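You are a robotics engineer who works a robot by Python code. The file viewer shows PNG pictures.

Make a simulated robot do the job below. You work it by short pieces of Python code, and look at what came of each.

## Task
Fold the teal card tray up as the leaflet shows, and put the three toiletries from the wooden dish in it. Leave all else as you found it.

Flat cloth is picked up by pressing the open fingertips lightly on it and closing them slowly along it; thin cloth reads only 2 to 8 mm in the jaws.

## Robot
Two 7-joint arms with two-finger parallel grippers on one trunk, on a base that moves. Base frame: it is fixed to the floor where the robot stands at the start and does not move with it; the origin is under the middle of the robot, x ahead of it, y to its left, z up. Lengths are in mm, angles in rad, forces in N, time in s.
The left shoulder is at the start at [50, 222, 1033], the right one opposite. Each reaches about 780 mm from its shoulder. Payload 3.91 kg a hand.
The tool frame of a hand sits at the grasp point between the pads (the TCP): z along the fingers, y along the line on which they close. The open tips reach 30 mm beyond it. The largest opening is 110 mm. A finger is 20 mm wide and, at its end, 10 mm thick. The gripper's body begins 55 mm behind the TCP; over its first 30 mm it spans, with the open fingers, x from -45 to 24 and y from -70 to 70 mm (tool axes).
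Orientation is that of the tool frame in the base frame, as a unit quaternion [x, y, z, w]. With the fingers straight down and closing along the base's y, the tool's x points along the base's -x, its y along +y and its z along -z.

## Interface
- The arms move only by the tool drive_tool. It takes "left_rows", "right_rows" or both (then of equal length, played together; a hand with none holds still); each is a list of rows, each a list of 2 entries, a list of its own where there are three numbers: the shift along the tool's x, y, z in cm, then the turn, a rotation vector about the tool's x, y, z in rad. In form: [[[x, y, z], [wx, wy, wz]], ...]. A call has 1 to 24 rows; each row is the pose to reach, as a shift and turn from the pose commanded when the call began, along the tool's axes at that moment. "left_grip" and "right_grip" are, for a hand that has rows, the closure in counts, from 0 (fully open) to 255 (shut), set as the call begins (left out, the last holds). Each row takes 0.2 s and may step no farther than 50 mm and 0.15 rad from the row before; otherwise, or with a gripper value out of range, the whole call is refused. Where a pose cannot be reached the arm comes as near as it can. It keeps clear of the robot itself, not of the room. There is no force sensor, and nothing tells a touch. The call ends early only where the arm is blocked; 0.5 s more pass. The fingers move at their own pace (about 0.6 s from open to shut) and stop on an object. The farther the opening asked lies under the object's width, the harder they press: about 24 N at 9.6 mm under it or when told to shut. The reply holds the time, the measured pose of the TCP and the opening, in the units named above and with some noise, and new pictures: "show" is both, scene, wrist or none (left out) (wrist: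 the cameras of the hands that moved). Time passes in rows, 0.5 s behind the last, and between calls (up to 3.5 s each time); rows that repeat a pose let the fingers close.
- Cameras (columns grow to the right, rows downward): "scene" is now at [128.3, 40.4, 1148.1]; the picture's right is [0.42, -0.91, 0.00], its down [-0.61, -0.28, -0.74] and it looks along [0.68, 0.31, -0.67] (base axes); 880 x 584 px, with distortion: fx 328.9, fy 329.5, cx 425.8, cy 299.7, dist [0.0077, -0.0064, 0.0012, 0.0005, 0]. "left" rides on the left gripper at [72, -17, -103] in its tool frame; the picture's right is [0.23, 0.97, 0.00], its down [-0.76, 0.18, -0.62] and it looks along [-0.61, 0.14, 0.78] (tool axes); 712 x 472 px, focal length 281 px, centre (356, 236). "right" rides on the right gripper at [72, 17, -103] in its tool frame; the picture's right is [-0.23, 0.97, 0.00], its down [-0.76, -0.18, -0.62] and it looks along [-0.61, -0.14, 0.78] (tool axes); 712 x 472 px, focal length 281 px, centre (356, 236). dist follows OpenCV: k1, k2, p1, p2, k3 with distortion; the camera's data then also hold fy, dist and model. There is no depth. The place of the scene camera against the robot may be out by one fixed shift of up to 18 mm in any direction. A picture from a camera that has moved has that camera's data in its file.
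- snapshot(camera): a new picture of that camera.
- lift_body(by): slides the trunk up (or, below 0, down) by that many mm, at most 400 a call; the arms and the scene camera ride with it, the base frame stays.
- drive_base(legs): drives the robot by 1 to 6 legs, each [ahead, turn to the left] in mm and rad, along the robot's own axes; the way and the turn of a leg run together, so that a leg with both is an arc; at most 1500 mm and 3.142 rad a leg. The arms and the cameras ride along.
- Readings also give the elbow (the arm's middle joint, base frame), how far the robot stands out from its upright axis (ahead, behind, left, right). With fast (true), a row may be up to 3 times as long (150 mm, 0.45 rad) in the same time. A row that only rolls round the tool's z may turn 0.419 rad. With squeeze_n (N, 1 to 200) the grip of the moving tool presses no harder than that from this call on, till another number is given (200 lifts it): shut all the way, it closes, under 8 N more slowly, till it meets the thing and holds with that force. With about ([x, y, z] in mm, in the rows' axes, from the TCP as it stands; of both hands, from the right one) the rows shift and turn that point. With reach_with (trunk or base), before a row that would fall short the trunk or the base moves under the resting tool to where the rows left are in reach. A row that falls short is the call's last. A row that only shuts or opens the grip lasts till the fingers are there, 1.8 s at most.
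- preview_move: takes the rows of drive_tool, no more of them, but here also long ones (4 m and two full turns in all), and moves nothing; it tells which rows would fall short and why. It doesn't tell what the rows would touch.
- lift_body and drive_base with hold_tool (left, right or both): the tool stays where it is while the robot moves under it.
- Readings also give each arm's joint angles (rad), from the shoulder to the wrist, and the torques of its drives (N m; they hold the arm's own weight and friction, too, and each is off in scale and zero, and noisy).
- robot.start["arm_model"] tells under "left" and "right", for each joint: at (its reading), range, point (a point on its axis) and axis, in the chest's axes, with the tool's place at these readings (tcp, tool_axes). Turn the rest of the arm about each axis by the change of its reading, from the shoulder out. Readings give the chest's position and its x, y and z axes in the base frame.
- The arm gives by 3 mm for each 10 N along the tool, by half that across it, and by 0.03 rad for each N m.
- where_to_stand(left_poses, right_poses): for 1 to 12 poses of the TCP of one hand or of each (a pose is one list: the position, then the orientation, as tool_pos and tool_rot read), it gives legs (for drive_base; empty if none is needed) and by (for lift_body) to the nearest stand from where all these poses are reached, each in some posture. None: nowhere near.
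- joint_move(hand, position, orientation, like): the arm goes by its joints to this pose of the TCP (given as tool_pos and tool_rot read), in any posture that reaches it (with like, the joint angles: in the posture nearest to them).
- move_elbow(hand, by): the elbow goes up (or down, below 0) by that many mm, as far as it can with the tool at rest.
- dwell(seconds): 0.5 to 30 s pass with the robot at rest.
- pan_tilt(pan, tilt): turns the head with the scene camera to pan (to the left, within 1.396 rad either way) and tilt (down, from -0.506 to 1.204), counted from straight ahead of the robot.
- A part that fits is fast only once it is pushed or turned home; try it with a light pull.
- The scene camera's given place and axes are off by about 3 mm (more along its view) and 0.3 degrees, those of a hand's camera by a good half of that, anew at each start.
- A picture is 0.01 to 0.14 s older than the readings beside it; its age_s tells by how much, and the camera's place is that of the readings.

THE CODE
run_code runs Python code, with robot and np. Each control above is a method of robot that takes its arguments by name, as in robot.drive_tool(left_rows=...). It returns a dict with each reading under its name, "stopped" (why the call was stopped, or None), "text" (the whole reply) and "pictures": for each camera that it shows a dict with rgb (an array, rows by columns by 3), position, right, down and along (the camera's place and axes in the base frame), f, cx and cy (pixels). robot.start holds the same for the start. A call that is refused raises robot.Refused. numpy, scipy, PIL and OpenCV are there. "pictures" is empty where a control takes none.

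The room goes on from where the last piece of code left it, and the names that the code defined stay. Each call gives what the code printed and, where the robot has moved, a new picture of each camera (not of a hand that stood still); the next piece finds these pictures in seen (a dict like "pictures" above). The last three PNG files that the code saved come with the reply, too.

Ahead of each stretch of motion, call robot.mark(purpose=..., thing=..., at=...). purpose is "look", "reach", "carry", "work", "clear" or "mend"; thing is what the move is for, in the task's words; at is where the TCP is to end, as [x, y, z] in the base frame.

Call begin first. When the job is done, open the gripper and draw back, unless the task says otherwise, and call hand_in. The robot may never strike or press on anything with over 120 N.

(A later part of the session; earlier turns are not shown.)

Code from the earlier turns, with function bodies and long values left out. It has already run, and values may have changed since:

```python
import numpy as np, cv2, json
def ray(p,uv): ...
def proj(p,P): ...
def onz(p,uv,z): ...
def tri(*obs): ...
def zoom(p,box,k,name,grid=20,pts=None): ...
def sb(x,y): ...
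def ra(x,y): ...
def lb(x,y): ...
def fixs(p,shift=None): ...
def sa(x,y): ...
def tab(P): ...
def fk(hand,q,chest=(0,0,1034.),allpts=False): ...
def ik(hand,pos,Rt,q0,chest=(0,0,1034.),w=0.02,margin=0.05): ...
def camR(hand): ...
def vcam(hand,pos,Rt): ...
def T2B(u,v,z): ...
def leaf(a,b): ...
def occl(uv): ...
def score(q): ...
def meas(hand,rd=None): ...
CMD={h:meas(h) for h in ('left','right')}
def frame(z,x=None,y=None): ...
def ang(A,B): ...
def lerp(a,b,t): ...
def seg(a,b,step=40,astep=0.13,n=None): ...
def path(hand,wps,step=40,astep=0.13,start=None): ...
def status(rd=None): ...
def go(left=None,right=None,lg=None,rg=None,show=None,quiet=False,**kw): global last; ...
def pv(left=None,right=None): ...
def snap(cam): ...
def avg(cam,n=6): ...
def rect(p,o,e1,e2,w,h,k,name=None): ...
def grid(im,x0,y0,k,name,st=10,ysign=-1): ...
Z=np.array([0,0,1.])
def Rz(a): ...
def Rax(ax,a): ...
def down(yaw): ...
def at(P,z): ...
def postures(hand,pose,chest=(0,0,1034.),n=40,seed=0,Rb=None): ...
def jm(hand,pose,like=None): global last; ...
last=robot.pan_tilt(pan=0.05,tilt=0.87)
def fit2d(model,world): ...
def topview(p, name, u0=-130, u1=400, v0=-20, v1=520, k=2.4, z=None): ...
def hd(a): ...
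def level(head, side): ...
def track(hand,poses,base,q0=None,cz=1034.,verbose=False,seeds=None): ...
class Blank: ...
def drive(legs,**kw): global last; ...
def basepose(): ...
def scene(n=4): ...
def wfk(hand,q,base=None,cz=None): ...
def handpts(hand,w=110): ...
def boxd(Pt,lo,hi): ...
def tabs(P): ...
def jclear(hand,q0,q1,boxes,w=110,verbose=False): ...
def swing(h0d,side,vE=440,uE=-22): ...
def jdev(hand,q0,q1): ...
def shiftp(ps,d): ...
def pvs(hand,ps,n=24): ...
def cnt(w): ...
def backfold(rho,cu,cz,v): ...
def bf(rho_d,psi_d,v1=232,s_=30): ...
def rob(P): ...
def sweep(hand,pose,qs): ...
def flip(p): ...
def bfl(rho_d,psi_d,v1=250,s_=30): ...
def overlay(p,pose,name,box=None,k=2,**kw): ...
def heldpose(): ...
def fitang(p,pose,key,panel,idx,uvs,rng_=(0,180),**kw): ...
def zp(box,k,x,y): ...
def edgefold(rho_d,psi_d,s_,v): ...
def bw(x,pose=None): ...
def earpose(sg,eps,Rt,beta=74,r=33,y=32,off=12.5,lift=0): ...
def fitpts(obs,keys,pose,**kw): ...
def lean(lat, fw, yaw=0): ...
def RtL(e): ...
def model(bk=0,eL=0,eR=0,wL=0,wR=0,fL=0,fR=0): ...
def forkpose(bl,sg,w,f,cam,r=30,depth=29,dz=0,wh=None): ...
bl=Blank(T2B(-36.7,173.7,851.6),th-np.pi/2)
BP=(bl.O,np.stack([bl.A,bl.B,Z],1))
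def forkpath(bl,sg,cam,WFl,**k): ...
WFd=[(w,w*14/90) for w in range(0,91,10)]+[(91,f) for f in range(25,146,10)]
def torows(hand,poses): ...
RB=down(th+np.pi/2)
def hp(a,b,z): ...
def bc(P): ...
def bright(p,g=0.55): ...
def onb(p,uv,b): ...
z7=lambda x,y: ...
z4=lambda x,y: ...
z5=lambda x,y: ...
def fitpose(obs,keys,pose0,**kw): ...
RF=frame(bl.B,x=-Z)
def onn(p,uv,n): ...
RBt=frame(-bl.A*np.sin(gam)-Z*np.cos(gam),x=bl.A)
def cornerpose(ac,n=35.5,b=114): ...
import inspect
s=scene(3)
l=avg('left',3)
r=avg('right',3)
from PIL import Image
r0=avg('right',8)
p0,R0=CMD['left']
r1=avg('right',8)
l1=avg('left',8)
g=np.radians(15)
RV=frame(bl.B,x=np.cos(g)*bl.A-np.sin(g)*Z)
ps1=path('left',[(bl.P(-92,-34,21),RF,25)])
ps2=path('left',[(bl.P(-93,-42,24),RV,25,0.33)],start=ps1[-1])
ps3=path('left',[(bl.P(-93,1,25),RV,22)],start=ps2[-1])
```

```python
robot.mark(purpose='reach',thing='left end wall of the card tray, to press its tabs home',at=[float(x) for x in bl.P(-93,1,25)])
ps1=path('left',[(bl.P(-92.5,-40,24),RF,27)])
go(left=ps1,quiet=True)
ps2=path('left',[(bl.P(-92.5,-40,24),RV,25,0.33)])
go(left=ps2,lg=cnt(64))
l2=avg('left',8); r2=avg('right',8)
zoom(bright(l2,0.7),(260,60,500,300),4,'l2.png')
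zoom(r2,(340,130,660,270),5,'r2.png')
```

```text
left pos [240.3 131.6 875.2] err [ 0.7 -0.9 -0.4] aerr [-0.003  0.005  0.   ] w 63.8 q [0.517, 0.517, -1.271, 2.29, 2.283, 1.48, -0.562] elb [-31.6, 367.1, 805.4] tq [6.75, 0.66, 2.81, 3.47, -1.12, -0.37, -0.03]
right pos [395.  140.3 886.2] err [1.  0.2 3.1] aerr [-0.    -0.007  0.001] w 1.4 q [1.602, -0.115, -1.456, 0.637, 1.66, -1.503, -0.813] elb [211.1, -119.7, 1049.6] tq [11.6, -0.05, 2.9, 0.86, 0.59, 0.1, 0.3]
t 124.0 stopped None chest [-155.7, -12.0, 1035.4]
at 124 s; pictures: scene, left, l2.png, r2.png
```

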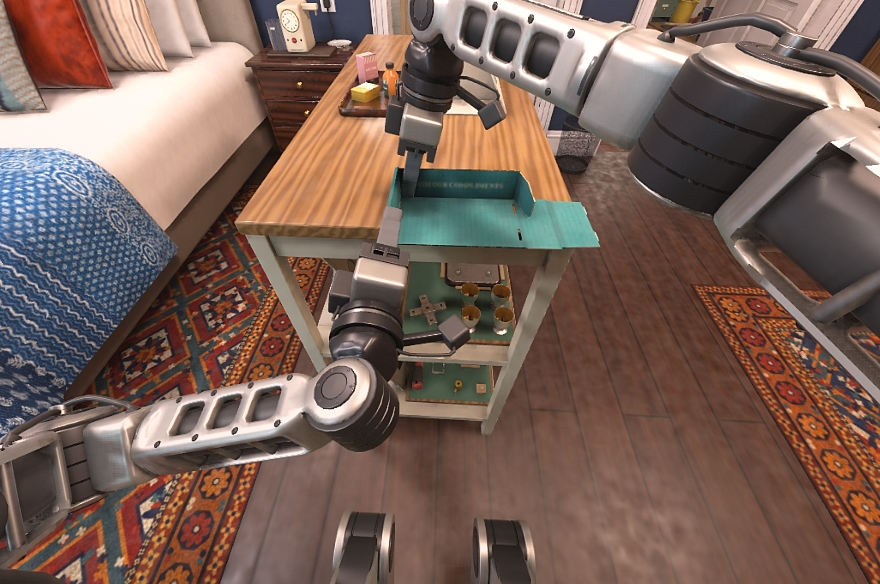

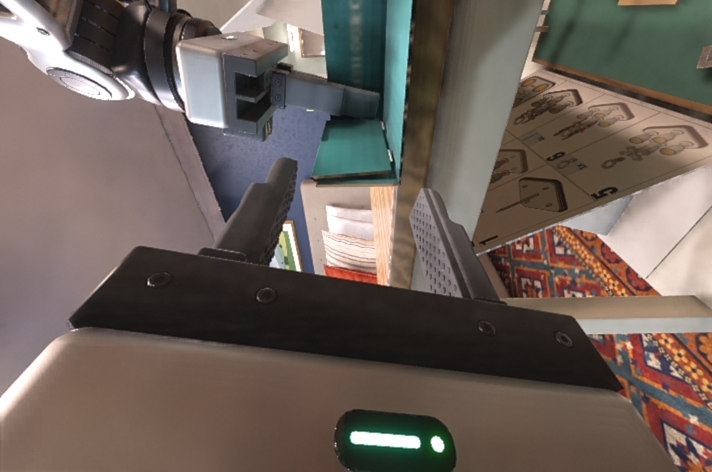

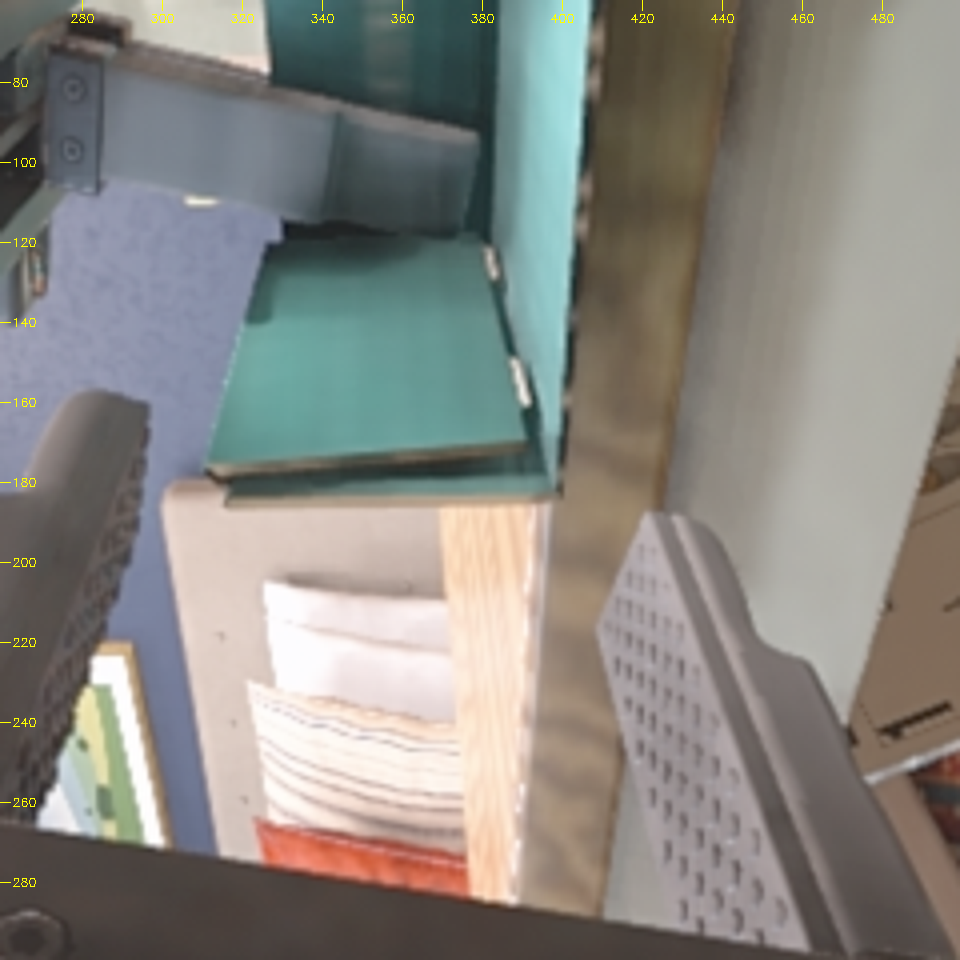

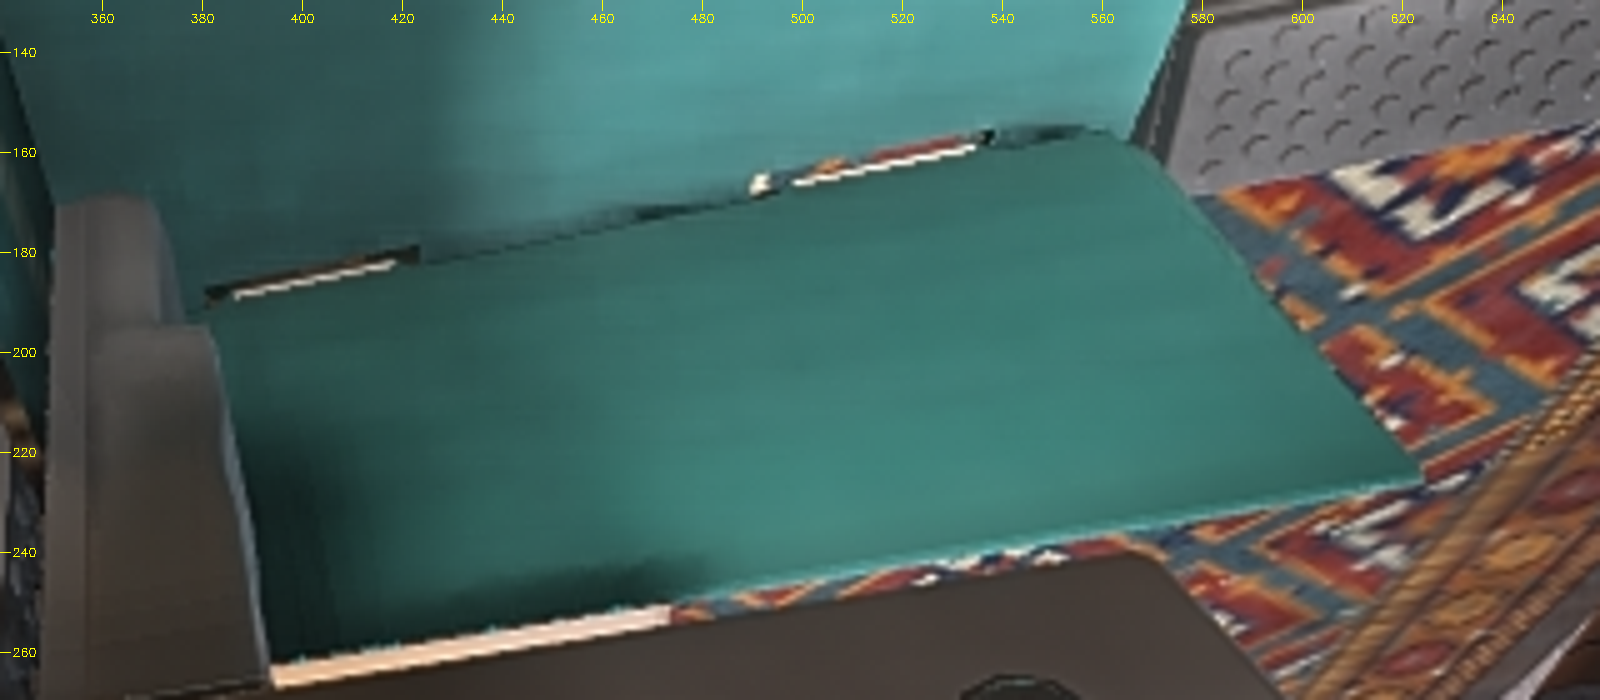

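```python
l2=avg('left',16)
zoom(bright(l2,0.7),(300,105,410,200),11,'l2.png',grid=10)
for nm,px in dict(corner=(398.5,184),walltop=(316,184.5),flaptop=(311.5,177.3),flapbot=(390,171)).items():
    print(nm,onb(l2,px,2.5 if 'flap' not in nm else (4.5 if 'top' in nm else 7.5)))
```

```text
corner [-95.165   2.5     0.356]
walltop [-94.08    2.5    47.901]
flaptop [-90.468   4.5    50.285]
flapbot [-89.319   7.5     5.037]
at 124 s; pictures: l2.png
```

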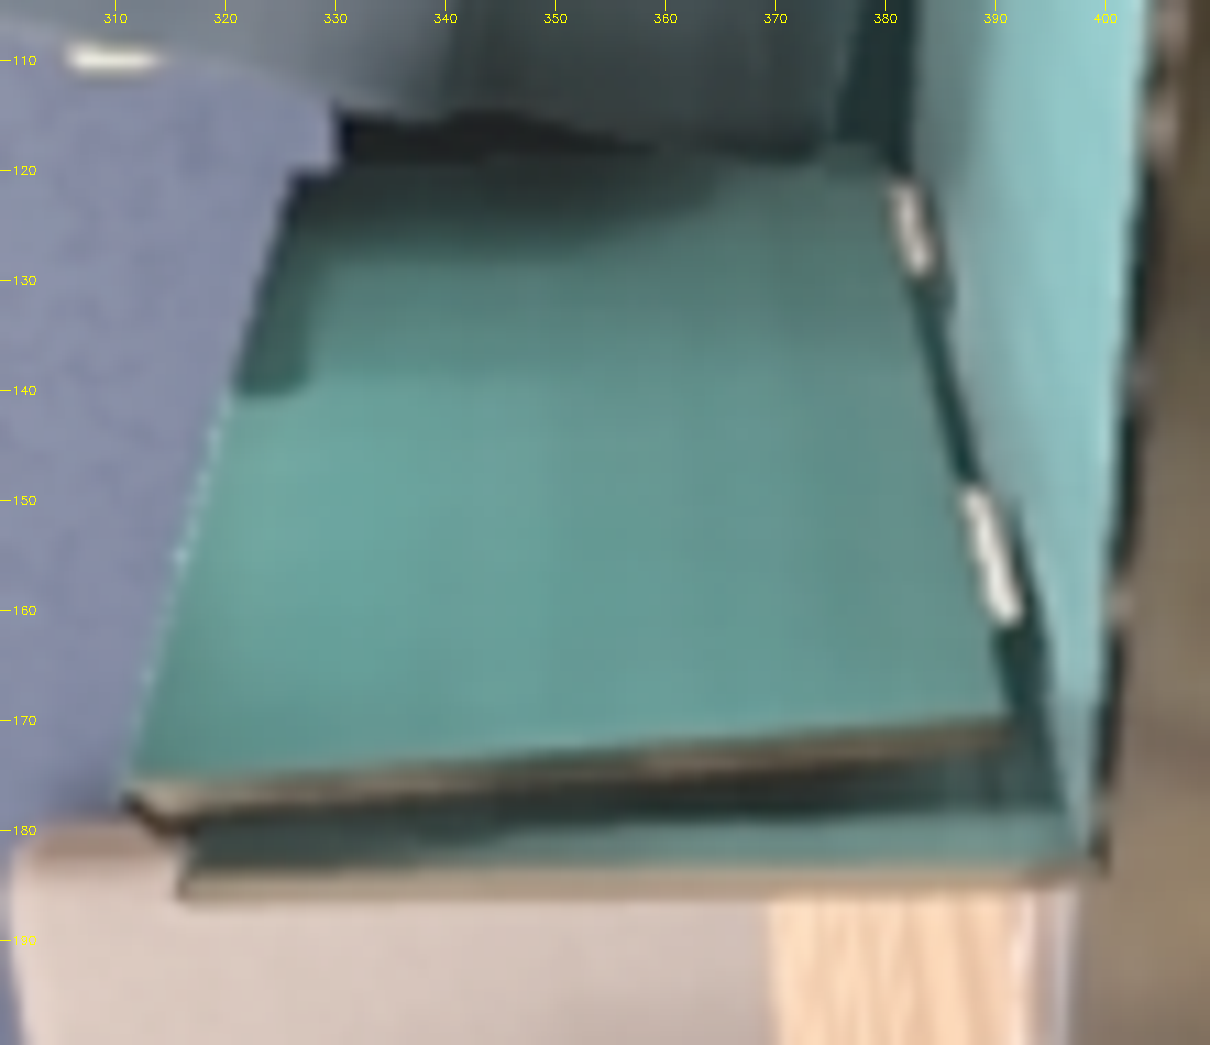

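```python
pin=bl.P(-92.8,0.5,24.2)
go(left=path('left',[(pin,RV,22)]),quiet=True)
print(bc(meas('left')[0]))
robot.mark(purpose='work',thing='left roll flap: press tabs into the floor slots',at=[float(x) for x in pin])
go(left=[(pin,RV)],lg=255,squeeze_n=12)
print(bc(meas('left')[0]))
l3=avg('left',10); r3=avg('right',8)
zoom(bright(l3,0.7),(290,90,430,240),7,'l3.png',grid=10)
zoom(r3,(340,130,660,270),5,'r3.png')
```

```text
[-92.662   2.413  24.4  ]
left pos [278.7 139.2 875.4] err [-0.8 -0.4 -0.4] aerr [0.007 0.001 0.002] w 49.3 q [0.592, 0.511, -1.227, 2.182, 2.37, 1.403, -0.531] elb [-14.9, 373.0, 817.0] tq [7.4, -0.47, 3.9, 2.69, -0.71, -0.28, 0.1]
right pos [395.  140.5 886.3] err [1.  0.4 3.2] aerr [-0.005 -0.006  0.003] w 1.4 q [1.604, -0.124, -1.456, 0.621, 1.66, -1.508, -0.822] elb [212.0, -118.8, 1047.4] tq [11.26, -0.92, 2.54, 0.53, 0.39, 0.15, 0.17]
t 126.2 stopped None chest [-156.2, -12.8, 1034.4]
[-92.524  -0.35   23.8  ]
at 126 s; pictures: scene, left, l3.png, r3.png
```

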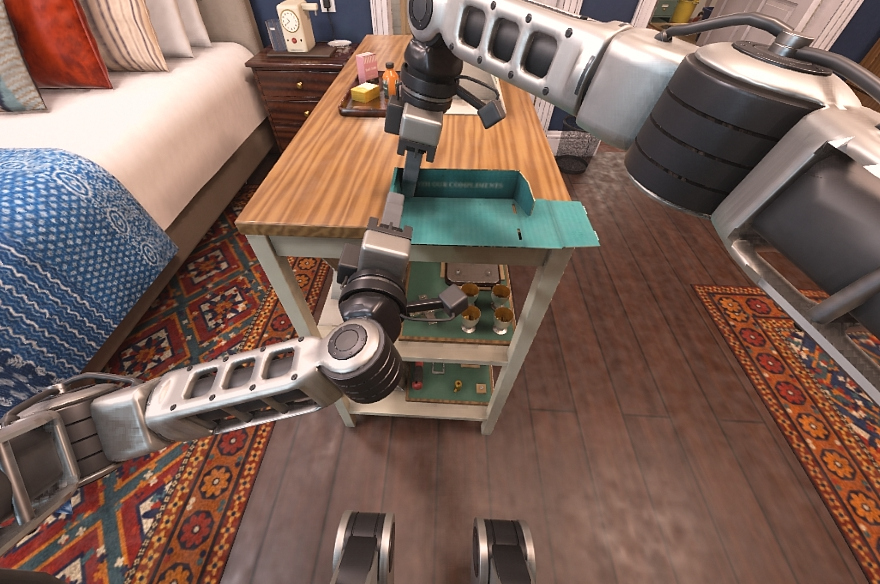

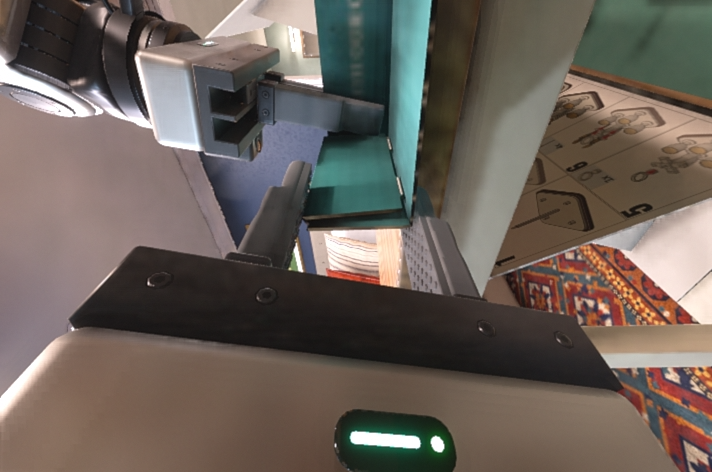

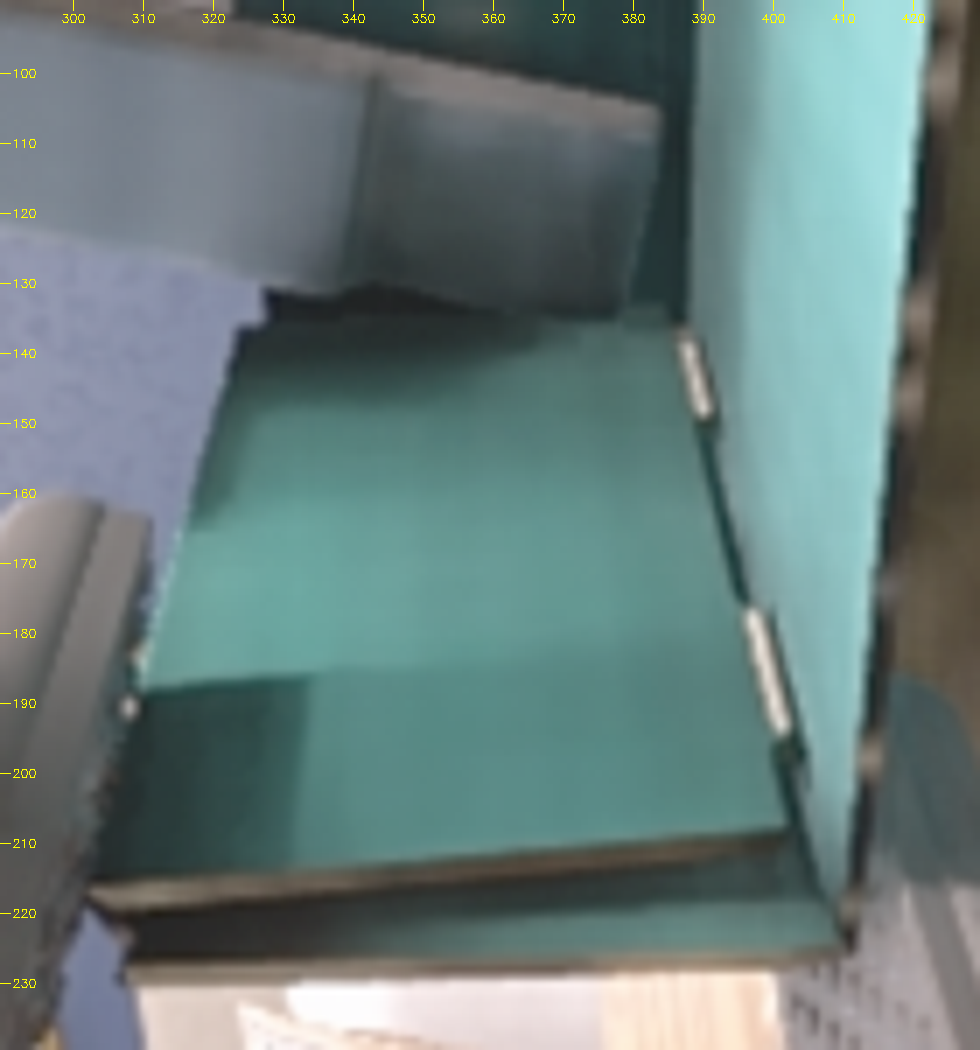

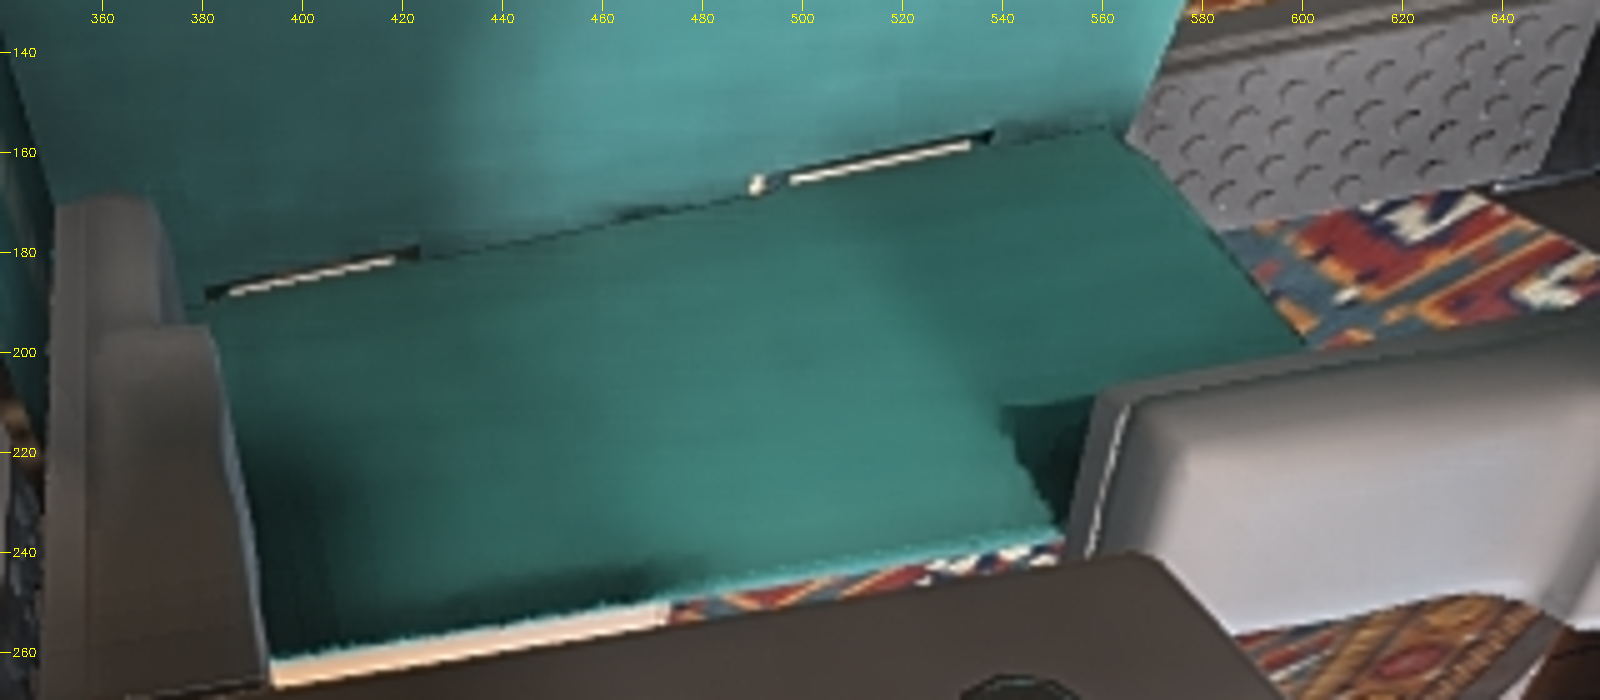

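```python
for nm,px in dict(corner=(411,224),walltop=(307.5,228.2),flaptop=(302.5,217.5),flapbot=(401.5,209)).items():
    print(nm,onb(l3,px,2.5 if 'flap' not in nm else (4.5 if 'top' in nm else 7.5)))
go(left=[(pin,RV)]*2,lg=255,squeeze_n=24)
print(bc(meas('left')[0]))
l4=avg('left',10); r4=avg('right',8)
zoom(bright(l4,0.7),(290,90,430,240),7,'l4.png',grid=10)
zoom(r4,(340,130,660,270),5,'r4.png')
```

```text
corner [-93.838   2.5    -0.542]
walltop [-94.409   2.5    47.393]
flaptop [-89.669   4.5    49.283]
flapbot [-88.738   7.5     3.501]
left pos [278.7 139.3 875. ] err [-0.8 -0.3 -0.8] aerr [0.012 0.005 0.001] w 47.6 q [0.593, 0.511, -1.227, 2.182, 2.374, 1.405, -0.538] elb [-15.3, 369.9, 818.4] tq [8.71, -0.14, 4.39, 3.68, -1.2, -0.39, 0.5]
right pos [395.1 140.6 886.3] err [1.1 0.5 3.2] aerr [-0.008 -0.003  0.003] w 1.4 q [1.606, -0.127, -1.457, 0.616, 1.66, -1.511, -0.824] elb [207.9, -115.5, 1050.8] tq [11.24, -0.93, 2.29, 0.55, 0.45, 0.04, 0.16]
t 126.8 stopped None chest [-156.0, -12.6, 1034.3]
[-92.623  -0.333  23.4  ]
at 128 s; pictures: scene, l4.png, r4.png
```

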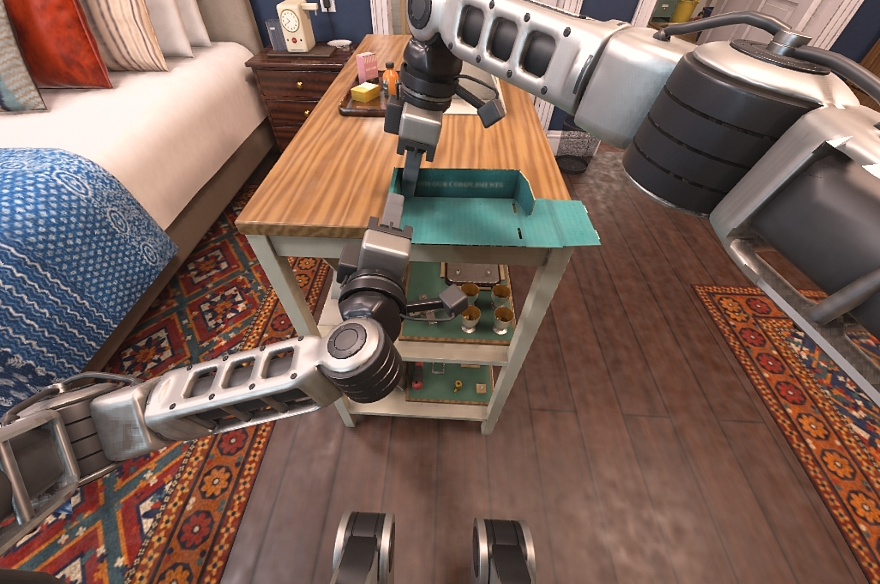

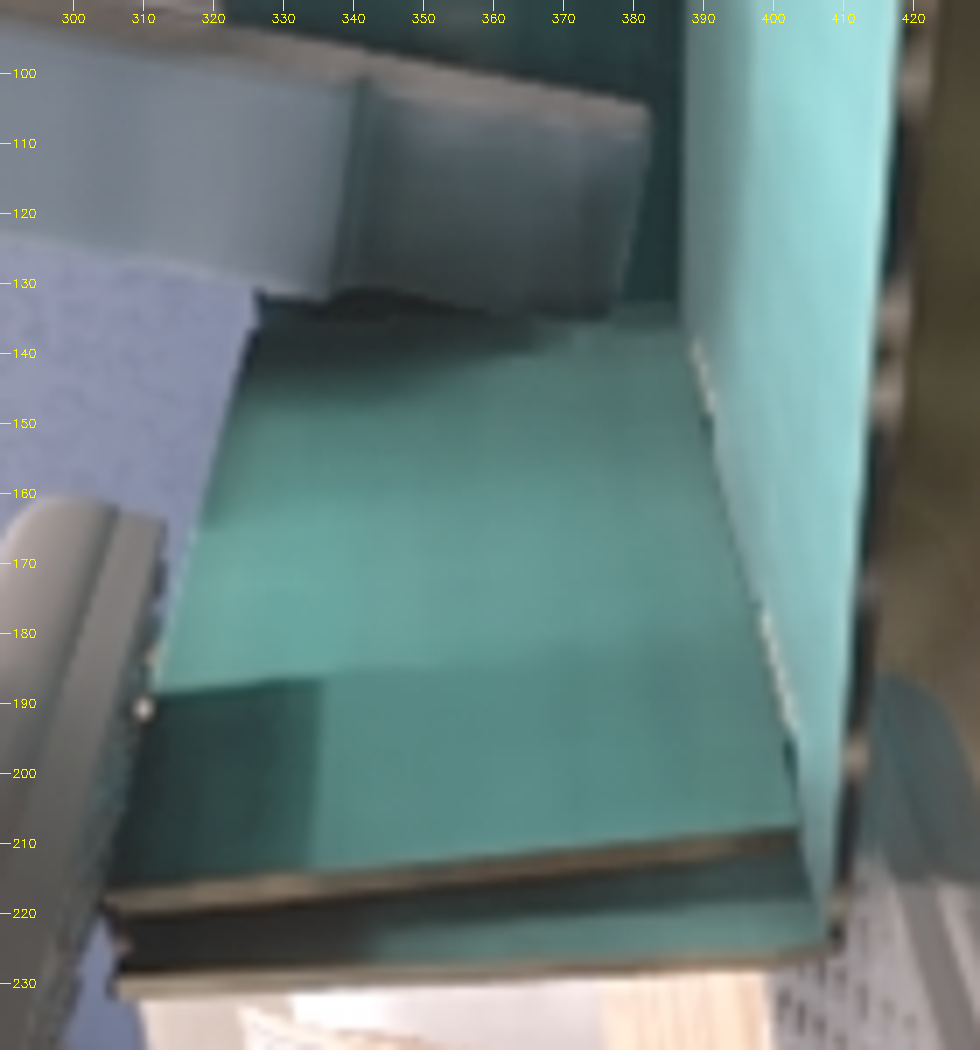

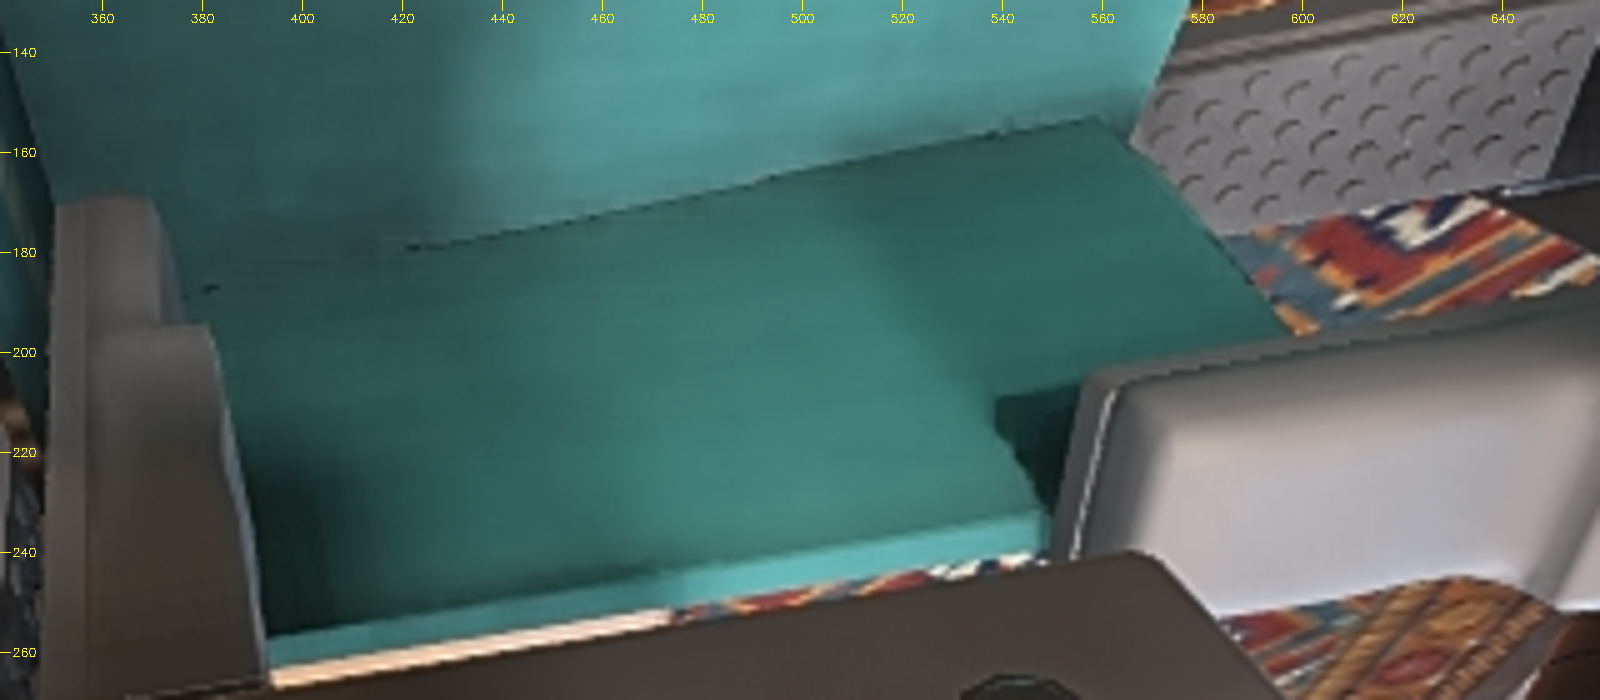

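```python
robot.mark(purpose='clear',thing='left end wall of the card tray',at=[float(x) for x in pin])
go(left=[(pin,RV)],lg=cnt(62),squeeze_n=200)
l5=avg('left',10); r5=avg('right',8)
zoom(bright(l5,0.7),(290,90,430,240),7,'l5.png',grid=10)
zoom(r5,(340,130,660,270),5,'r5.png')
```

```text
left pos [281.  139.5 876.1] err [ 1.5 -0.1  0.3] aerr [ 0.003 -0.001 -0.   ] w 62.4 q [0.592, 0.511, -1.223, 2.18, 2.37, 1.401, -0.525] elb [-14.1, 369.3, 814.5] tq [7.43, -0.63, 3.64, 3.45, -1.12, -0.2, -0.01]
right pos [395.1 140.5 886.2] err [1.1 0.4 3.1] aerr [ 0.001 -0.005  0.001] w 1.4 q [1.604, -0.122, -1.454, 0.621, 1.662, -1.508, -0.822] elb [209.1, -116.7, 1049.0] tq [11.23, -0.66, 2.49, 0.37, 0.3, 0.16, 0.18]
t 128.5 stopped None chest [-156.0, -12.8, 1034.3]
at 129 s; pictures: scene, left, l5.png, r5.png
```

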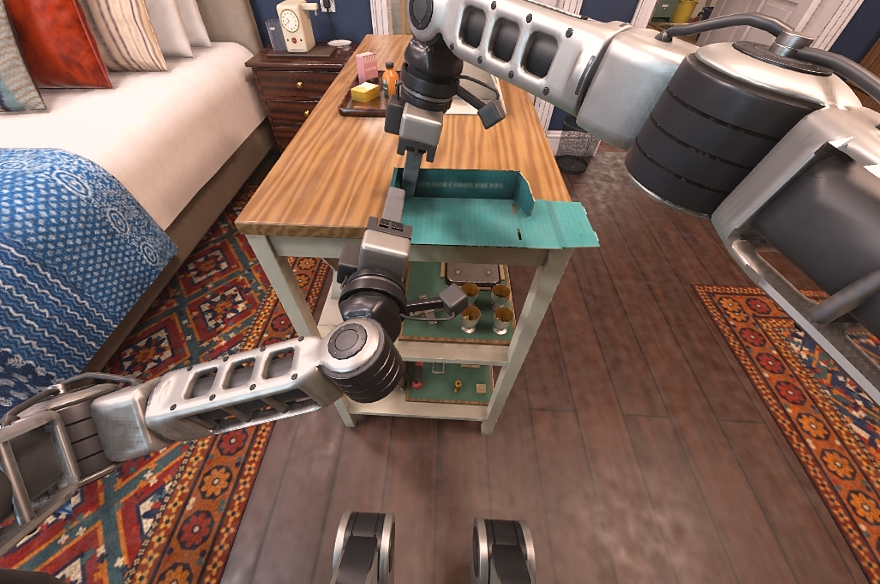

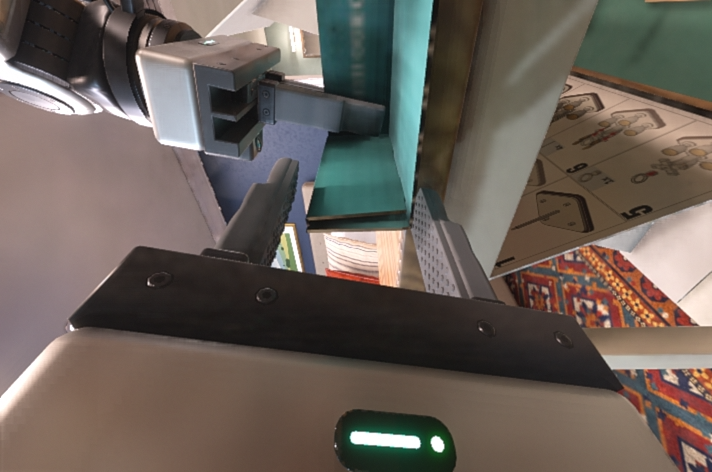

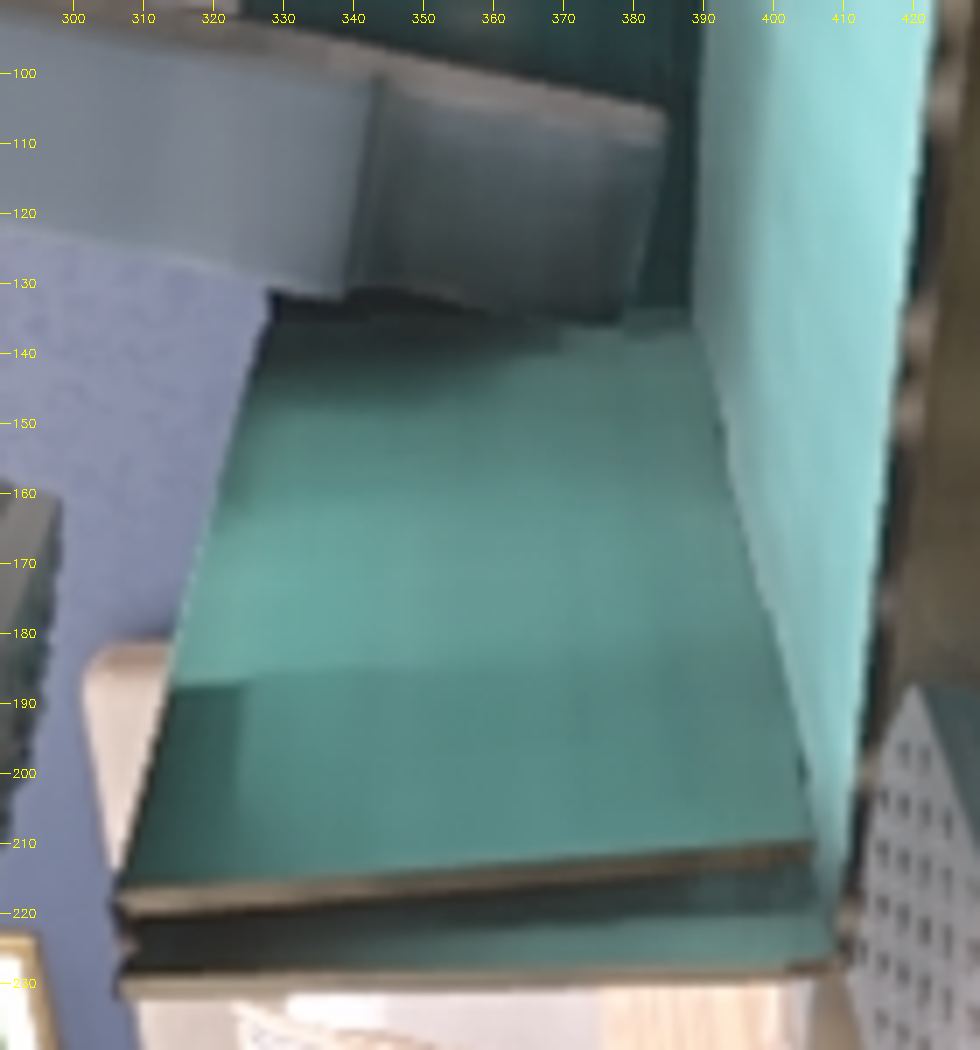

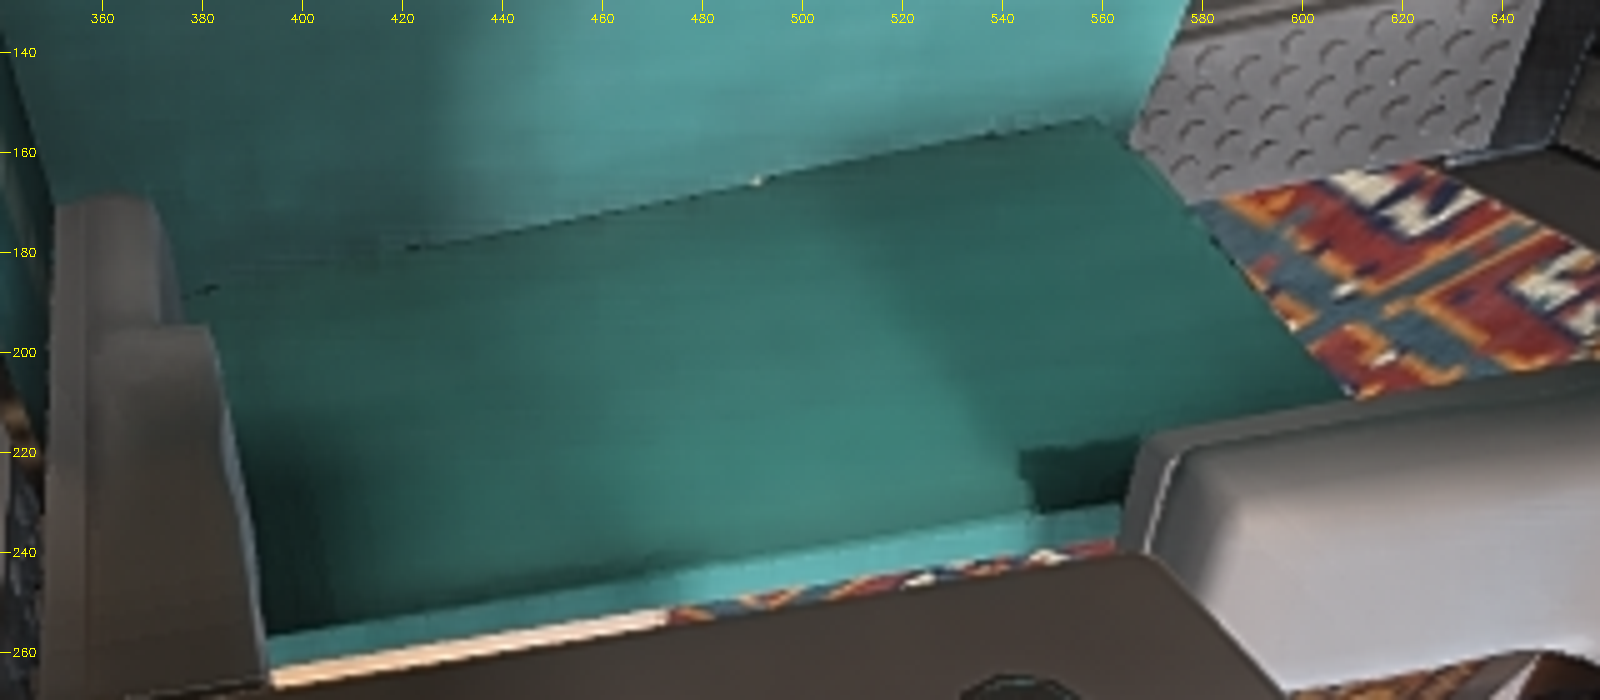

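```python
print(last["left joints allow a turn about the tool's z of"])
print([n for n in dir(bl) if not n.startswith('_')]); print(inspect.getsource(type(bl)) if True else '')
qL=np.array(last['left_joint angles'])
for sh in (0,-60,-120,-170):
  for cam in (-1,1):
    fp=[(p+bl.A*(sh-4),R_) for p,R_ in forkpath(bl,1,cam,WFd[::2])]
    q0=qL.copy(); q0[6]=-2.95 if cam==-1 else -1.2
    wst,Qs=track('left',fp,basepose(),q0)
    print(sh,cam,round(wst,2),Qs[0].round(2),Qs[-1].round(2),tab(wfk('left',Qs[0])[2][3]).round())
```

```text
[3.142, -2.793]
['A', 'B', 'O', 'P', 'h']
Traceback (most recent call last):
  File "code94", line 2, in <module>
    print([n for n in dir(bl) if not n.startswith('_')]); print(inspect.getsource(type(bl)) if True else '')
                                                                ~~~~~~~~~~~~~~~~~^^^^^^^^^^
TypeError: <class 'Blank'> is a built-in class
at 129 s; pictures: none, as the robot has not moved
```

```python
qL=np.array(last['left_joint angles'])
print(bl.O,bl.h,BP)
for sh in (0,-60,-120,-170):
  for cam in (-1,1):
    fp=[(p+bl.A*(sh-4),R_) for p,R_ in forkpath(bl,1,cam,WFd[::2])]
    q0=qL.copy(); q0[6]=-2.95 if cam==-1 else -1.2
    wst,Qs=track('left',fp,basepose(),q0)
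    print(sh,cam,round(wst,2),Qs[0].round(2),Qs[-1].round(2),tab(wfk('left',Qs[0])[2][3]).round())
```

```text
[294.607  48.053 851.6  ] -1.4017963267948965 (array([294.607,  48.053, 851.6  ]), array([[ 0.168,  0.986,  0.   ],
       [-0.986,  0.168,  0.   ],
       [ 0.   ,  0.   ,  1.   ]]))
0 -1 -0.19 [ 1.12 -0.35 -1.82  1.3   2.78  1.72 -2.95] [ 0.36 -0.14 -1.08  1.76  2.03  1.24  0.48] [-198.  294.  911.]
0 1 -1.53 [ 0.76 -0.35 -1.48  1.27  2.31  1.53 -0.1 ] [-0.05 -0.35 -0.72  1.95  2.21  0.72  2.95] [-252.  293.  839.]
-60 -1 0.05 [ 1.16 -0.18 -1.84  1.55  2.78  1.81 -2.95] [ 0.28  0.01 -1.    1.95  2.09  1.18  0.42] [-179.  343.  912.]
-60 1 -0.74 [ 0.62 -0.16 -1.35  1.55  2.18  1.46 -0.24] [-0.14 -0.35 -0.62  2.04  2.2   0.63  2.95] [-270.  346.  800.]
-120 -1 0.05 [ 1.17  0.02 -1.85  1.77  2.74  1.84 -2.95] [ 0.21  0.16 -0.88  2.11  2.18  1.1   0.37] [-170.  402.  913.]
-120 1 -0.02 [ 0.61  0.04 -1.34  1.77  2.22  1.47 -0.27] [-0.21 -0.35 -0.51  2.12  2.22  0.53  2.95] [-268.  405.  792.]
-170 -1 0.05 [ 1.17  0.19 -1.86  1.92  2.69  1.83 -2.95] [ 0.15  0.3  -0.78  2.21  2.27  1.04  0.38] [-172.  452.  914.]
-170 1 0.05 [ 0.48  0.16 -1.21  1.92  2.18  1.36 -0.34] [-0.25 -0.35 -0.36  2.21  2.55  0.47  2.67] [-300.  444.  774.]
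at 129 s; pictures: none, as the robot has not moved
```

```python
rad=np.radians
def fpR(w,f,sh,**k):
    p,R_=forkpose(bl,1,rad(w),rad(f),-1,**k); return (p+bl.A*(sh-4)+bl.B*2.5,R_)
for sh in (0,-40,-80,-120):
    R_s=fpR(15,10,sh)[1]; p_s=fpR(0,0,sh,depth=27)[0]
    a=[(bl.P(-93,-45,24),RV)]
    a+=seg(a[-1],(p_s-45*bl.B,R_s),n=4)+[(p_s,R_s)]
    a+=[fpR(w,f,sh,depth=27) for w,f in [(15,10),(35,11),(55,12),(75,13),(90,14),(91,45),(91,75),(91,105),(91,130),(91,146)]]
    print(sh,pvs('left',a))
```

```text
0 every row is in reach
-40 every row is in reach
-80 every row is in reach
-120 every row is in reach
at 129 s; pictures: scene
```

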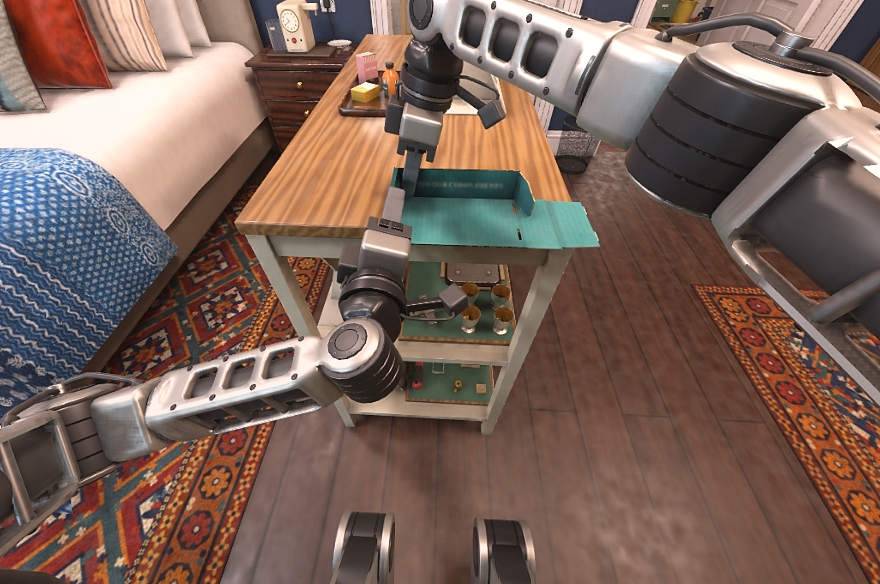

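```python
R_s=fpR(15,10,0)[1]; p_s=fpR(0,0,0,depth=27)[0]
print(bc(p_s))
hold=(bl.P(15,113.5,28.7),RB)
pr=path('right',[(bl.P(-62,113.5,38),RBt,15),(bl.P(15,113.5,35),RB,20,0.06),(hold[0],RB,10)])
pl=path('left',[(bl.P(-92,-45,24),RV,24)])
pl+=seg(pl[-1],(p_s-45*bl.B,R_s),n=18)
print(len(pr),len(pl),pvs('right',pr),pvs('left',pl))
```

```text
[168.3  -0.5   0. ]
6 20 every row is in reach every row is in reach
at 129 s; pictures: scene
```

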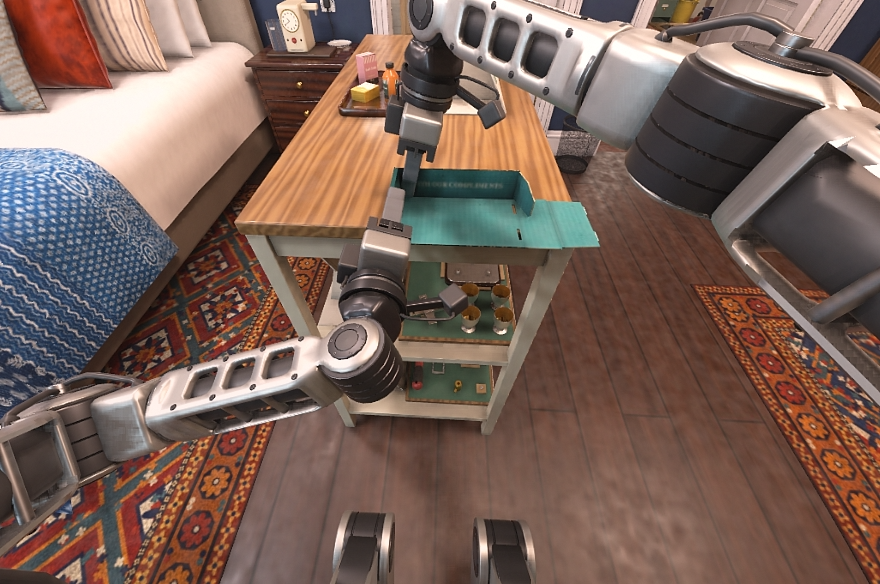

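```python
robot.mark(purpose='clear',thing='left end wall of the card tray',at=[float(x) for x in bl.P(-92,-45,24)])
go(left=path('left',[(bl.P(-92,-45,24),RV,24)]),right=[(bl.P(-74,113.5,35.2),RBt)],quiet=True)
robot.mark(purpose='reach',thing='right roll flap and back wall of the card tray',at=[float(x) for x in p_s-45*bl.B])
pr=[CMD['right']]+path('right',[(bl.P(-62,113.5,38),RBt,15),(bl.P(15,113.5,33.5),RB,16,0.05)])
pl=seg(CMD['left'],(p_s-45*bl.B,R_s),n=18)
go(left=pl,right=pr,lg=cnt(24),rg=cnt(15),squeeze_n=200)
s=scene(6); l=avg('left',8); r=avg('right',8)
zoom(s,(370,140,630,270),6,'s.png')
zoom(bright(l,0.8),(0,0,712,330),2.2,'l.png',grid=40)
zoom(r,(0,0,712,330),2.2,'r.png',grid=40)
```

```text
left pos [ 278.9 -125.   850.1] err [ 0.8  0.5 -1.5] aerr [0.003 0.003 0.003] w 24.4 q [0.955, -0.365, -1.751, 1.374, 2.581, 1.803, -2.656] elb [94.7, 127.7, 874.9] tq [8.42, -7.49, 4.32, 2.3, -1.0, 0.03, -0.12]
right pos [408.4  51.6 885.8] err [-0.6 -0.8  0.7] aerr [ 0.004 -0.001  0.002] w 15.4 q [1.646, 0.063, -1.56, 0.831, 1.616, -1.63, -0.796] elb [224.6, -168.5, 1055.1] tq [16.08, 0.89, 4.7, -0.12, -0.03, -0.02, 0.16]
t 133.3 stopped None chest [-155.5, -12.4, 1034.6]
at 133 s; pictures: scene, right, left, s.png, l.png, r.png
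```

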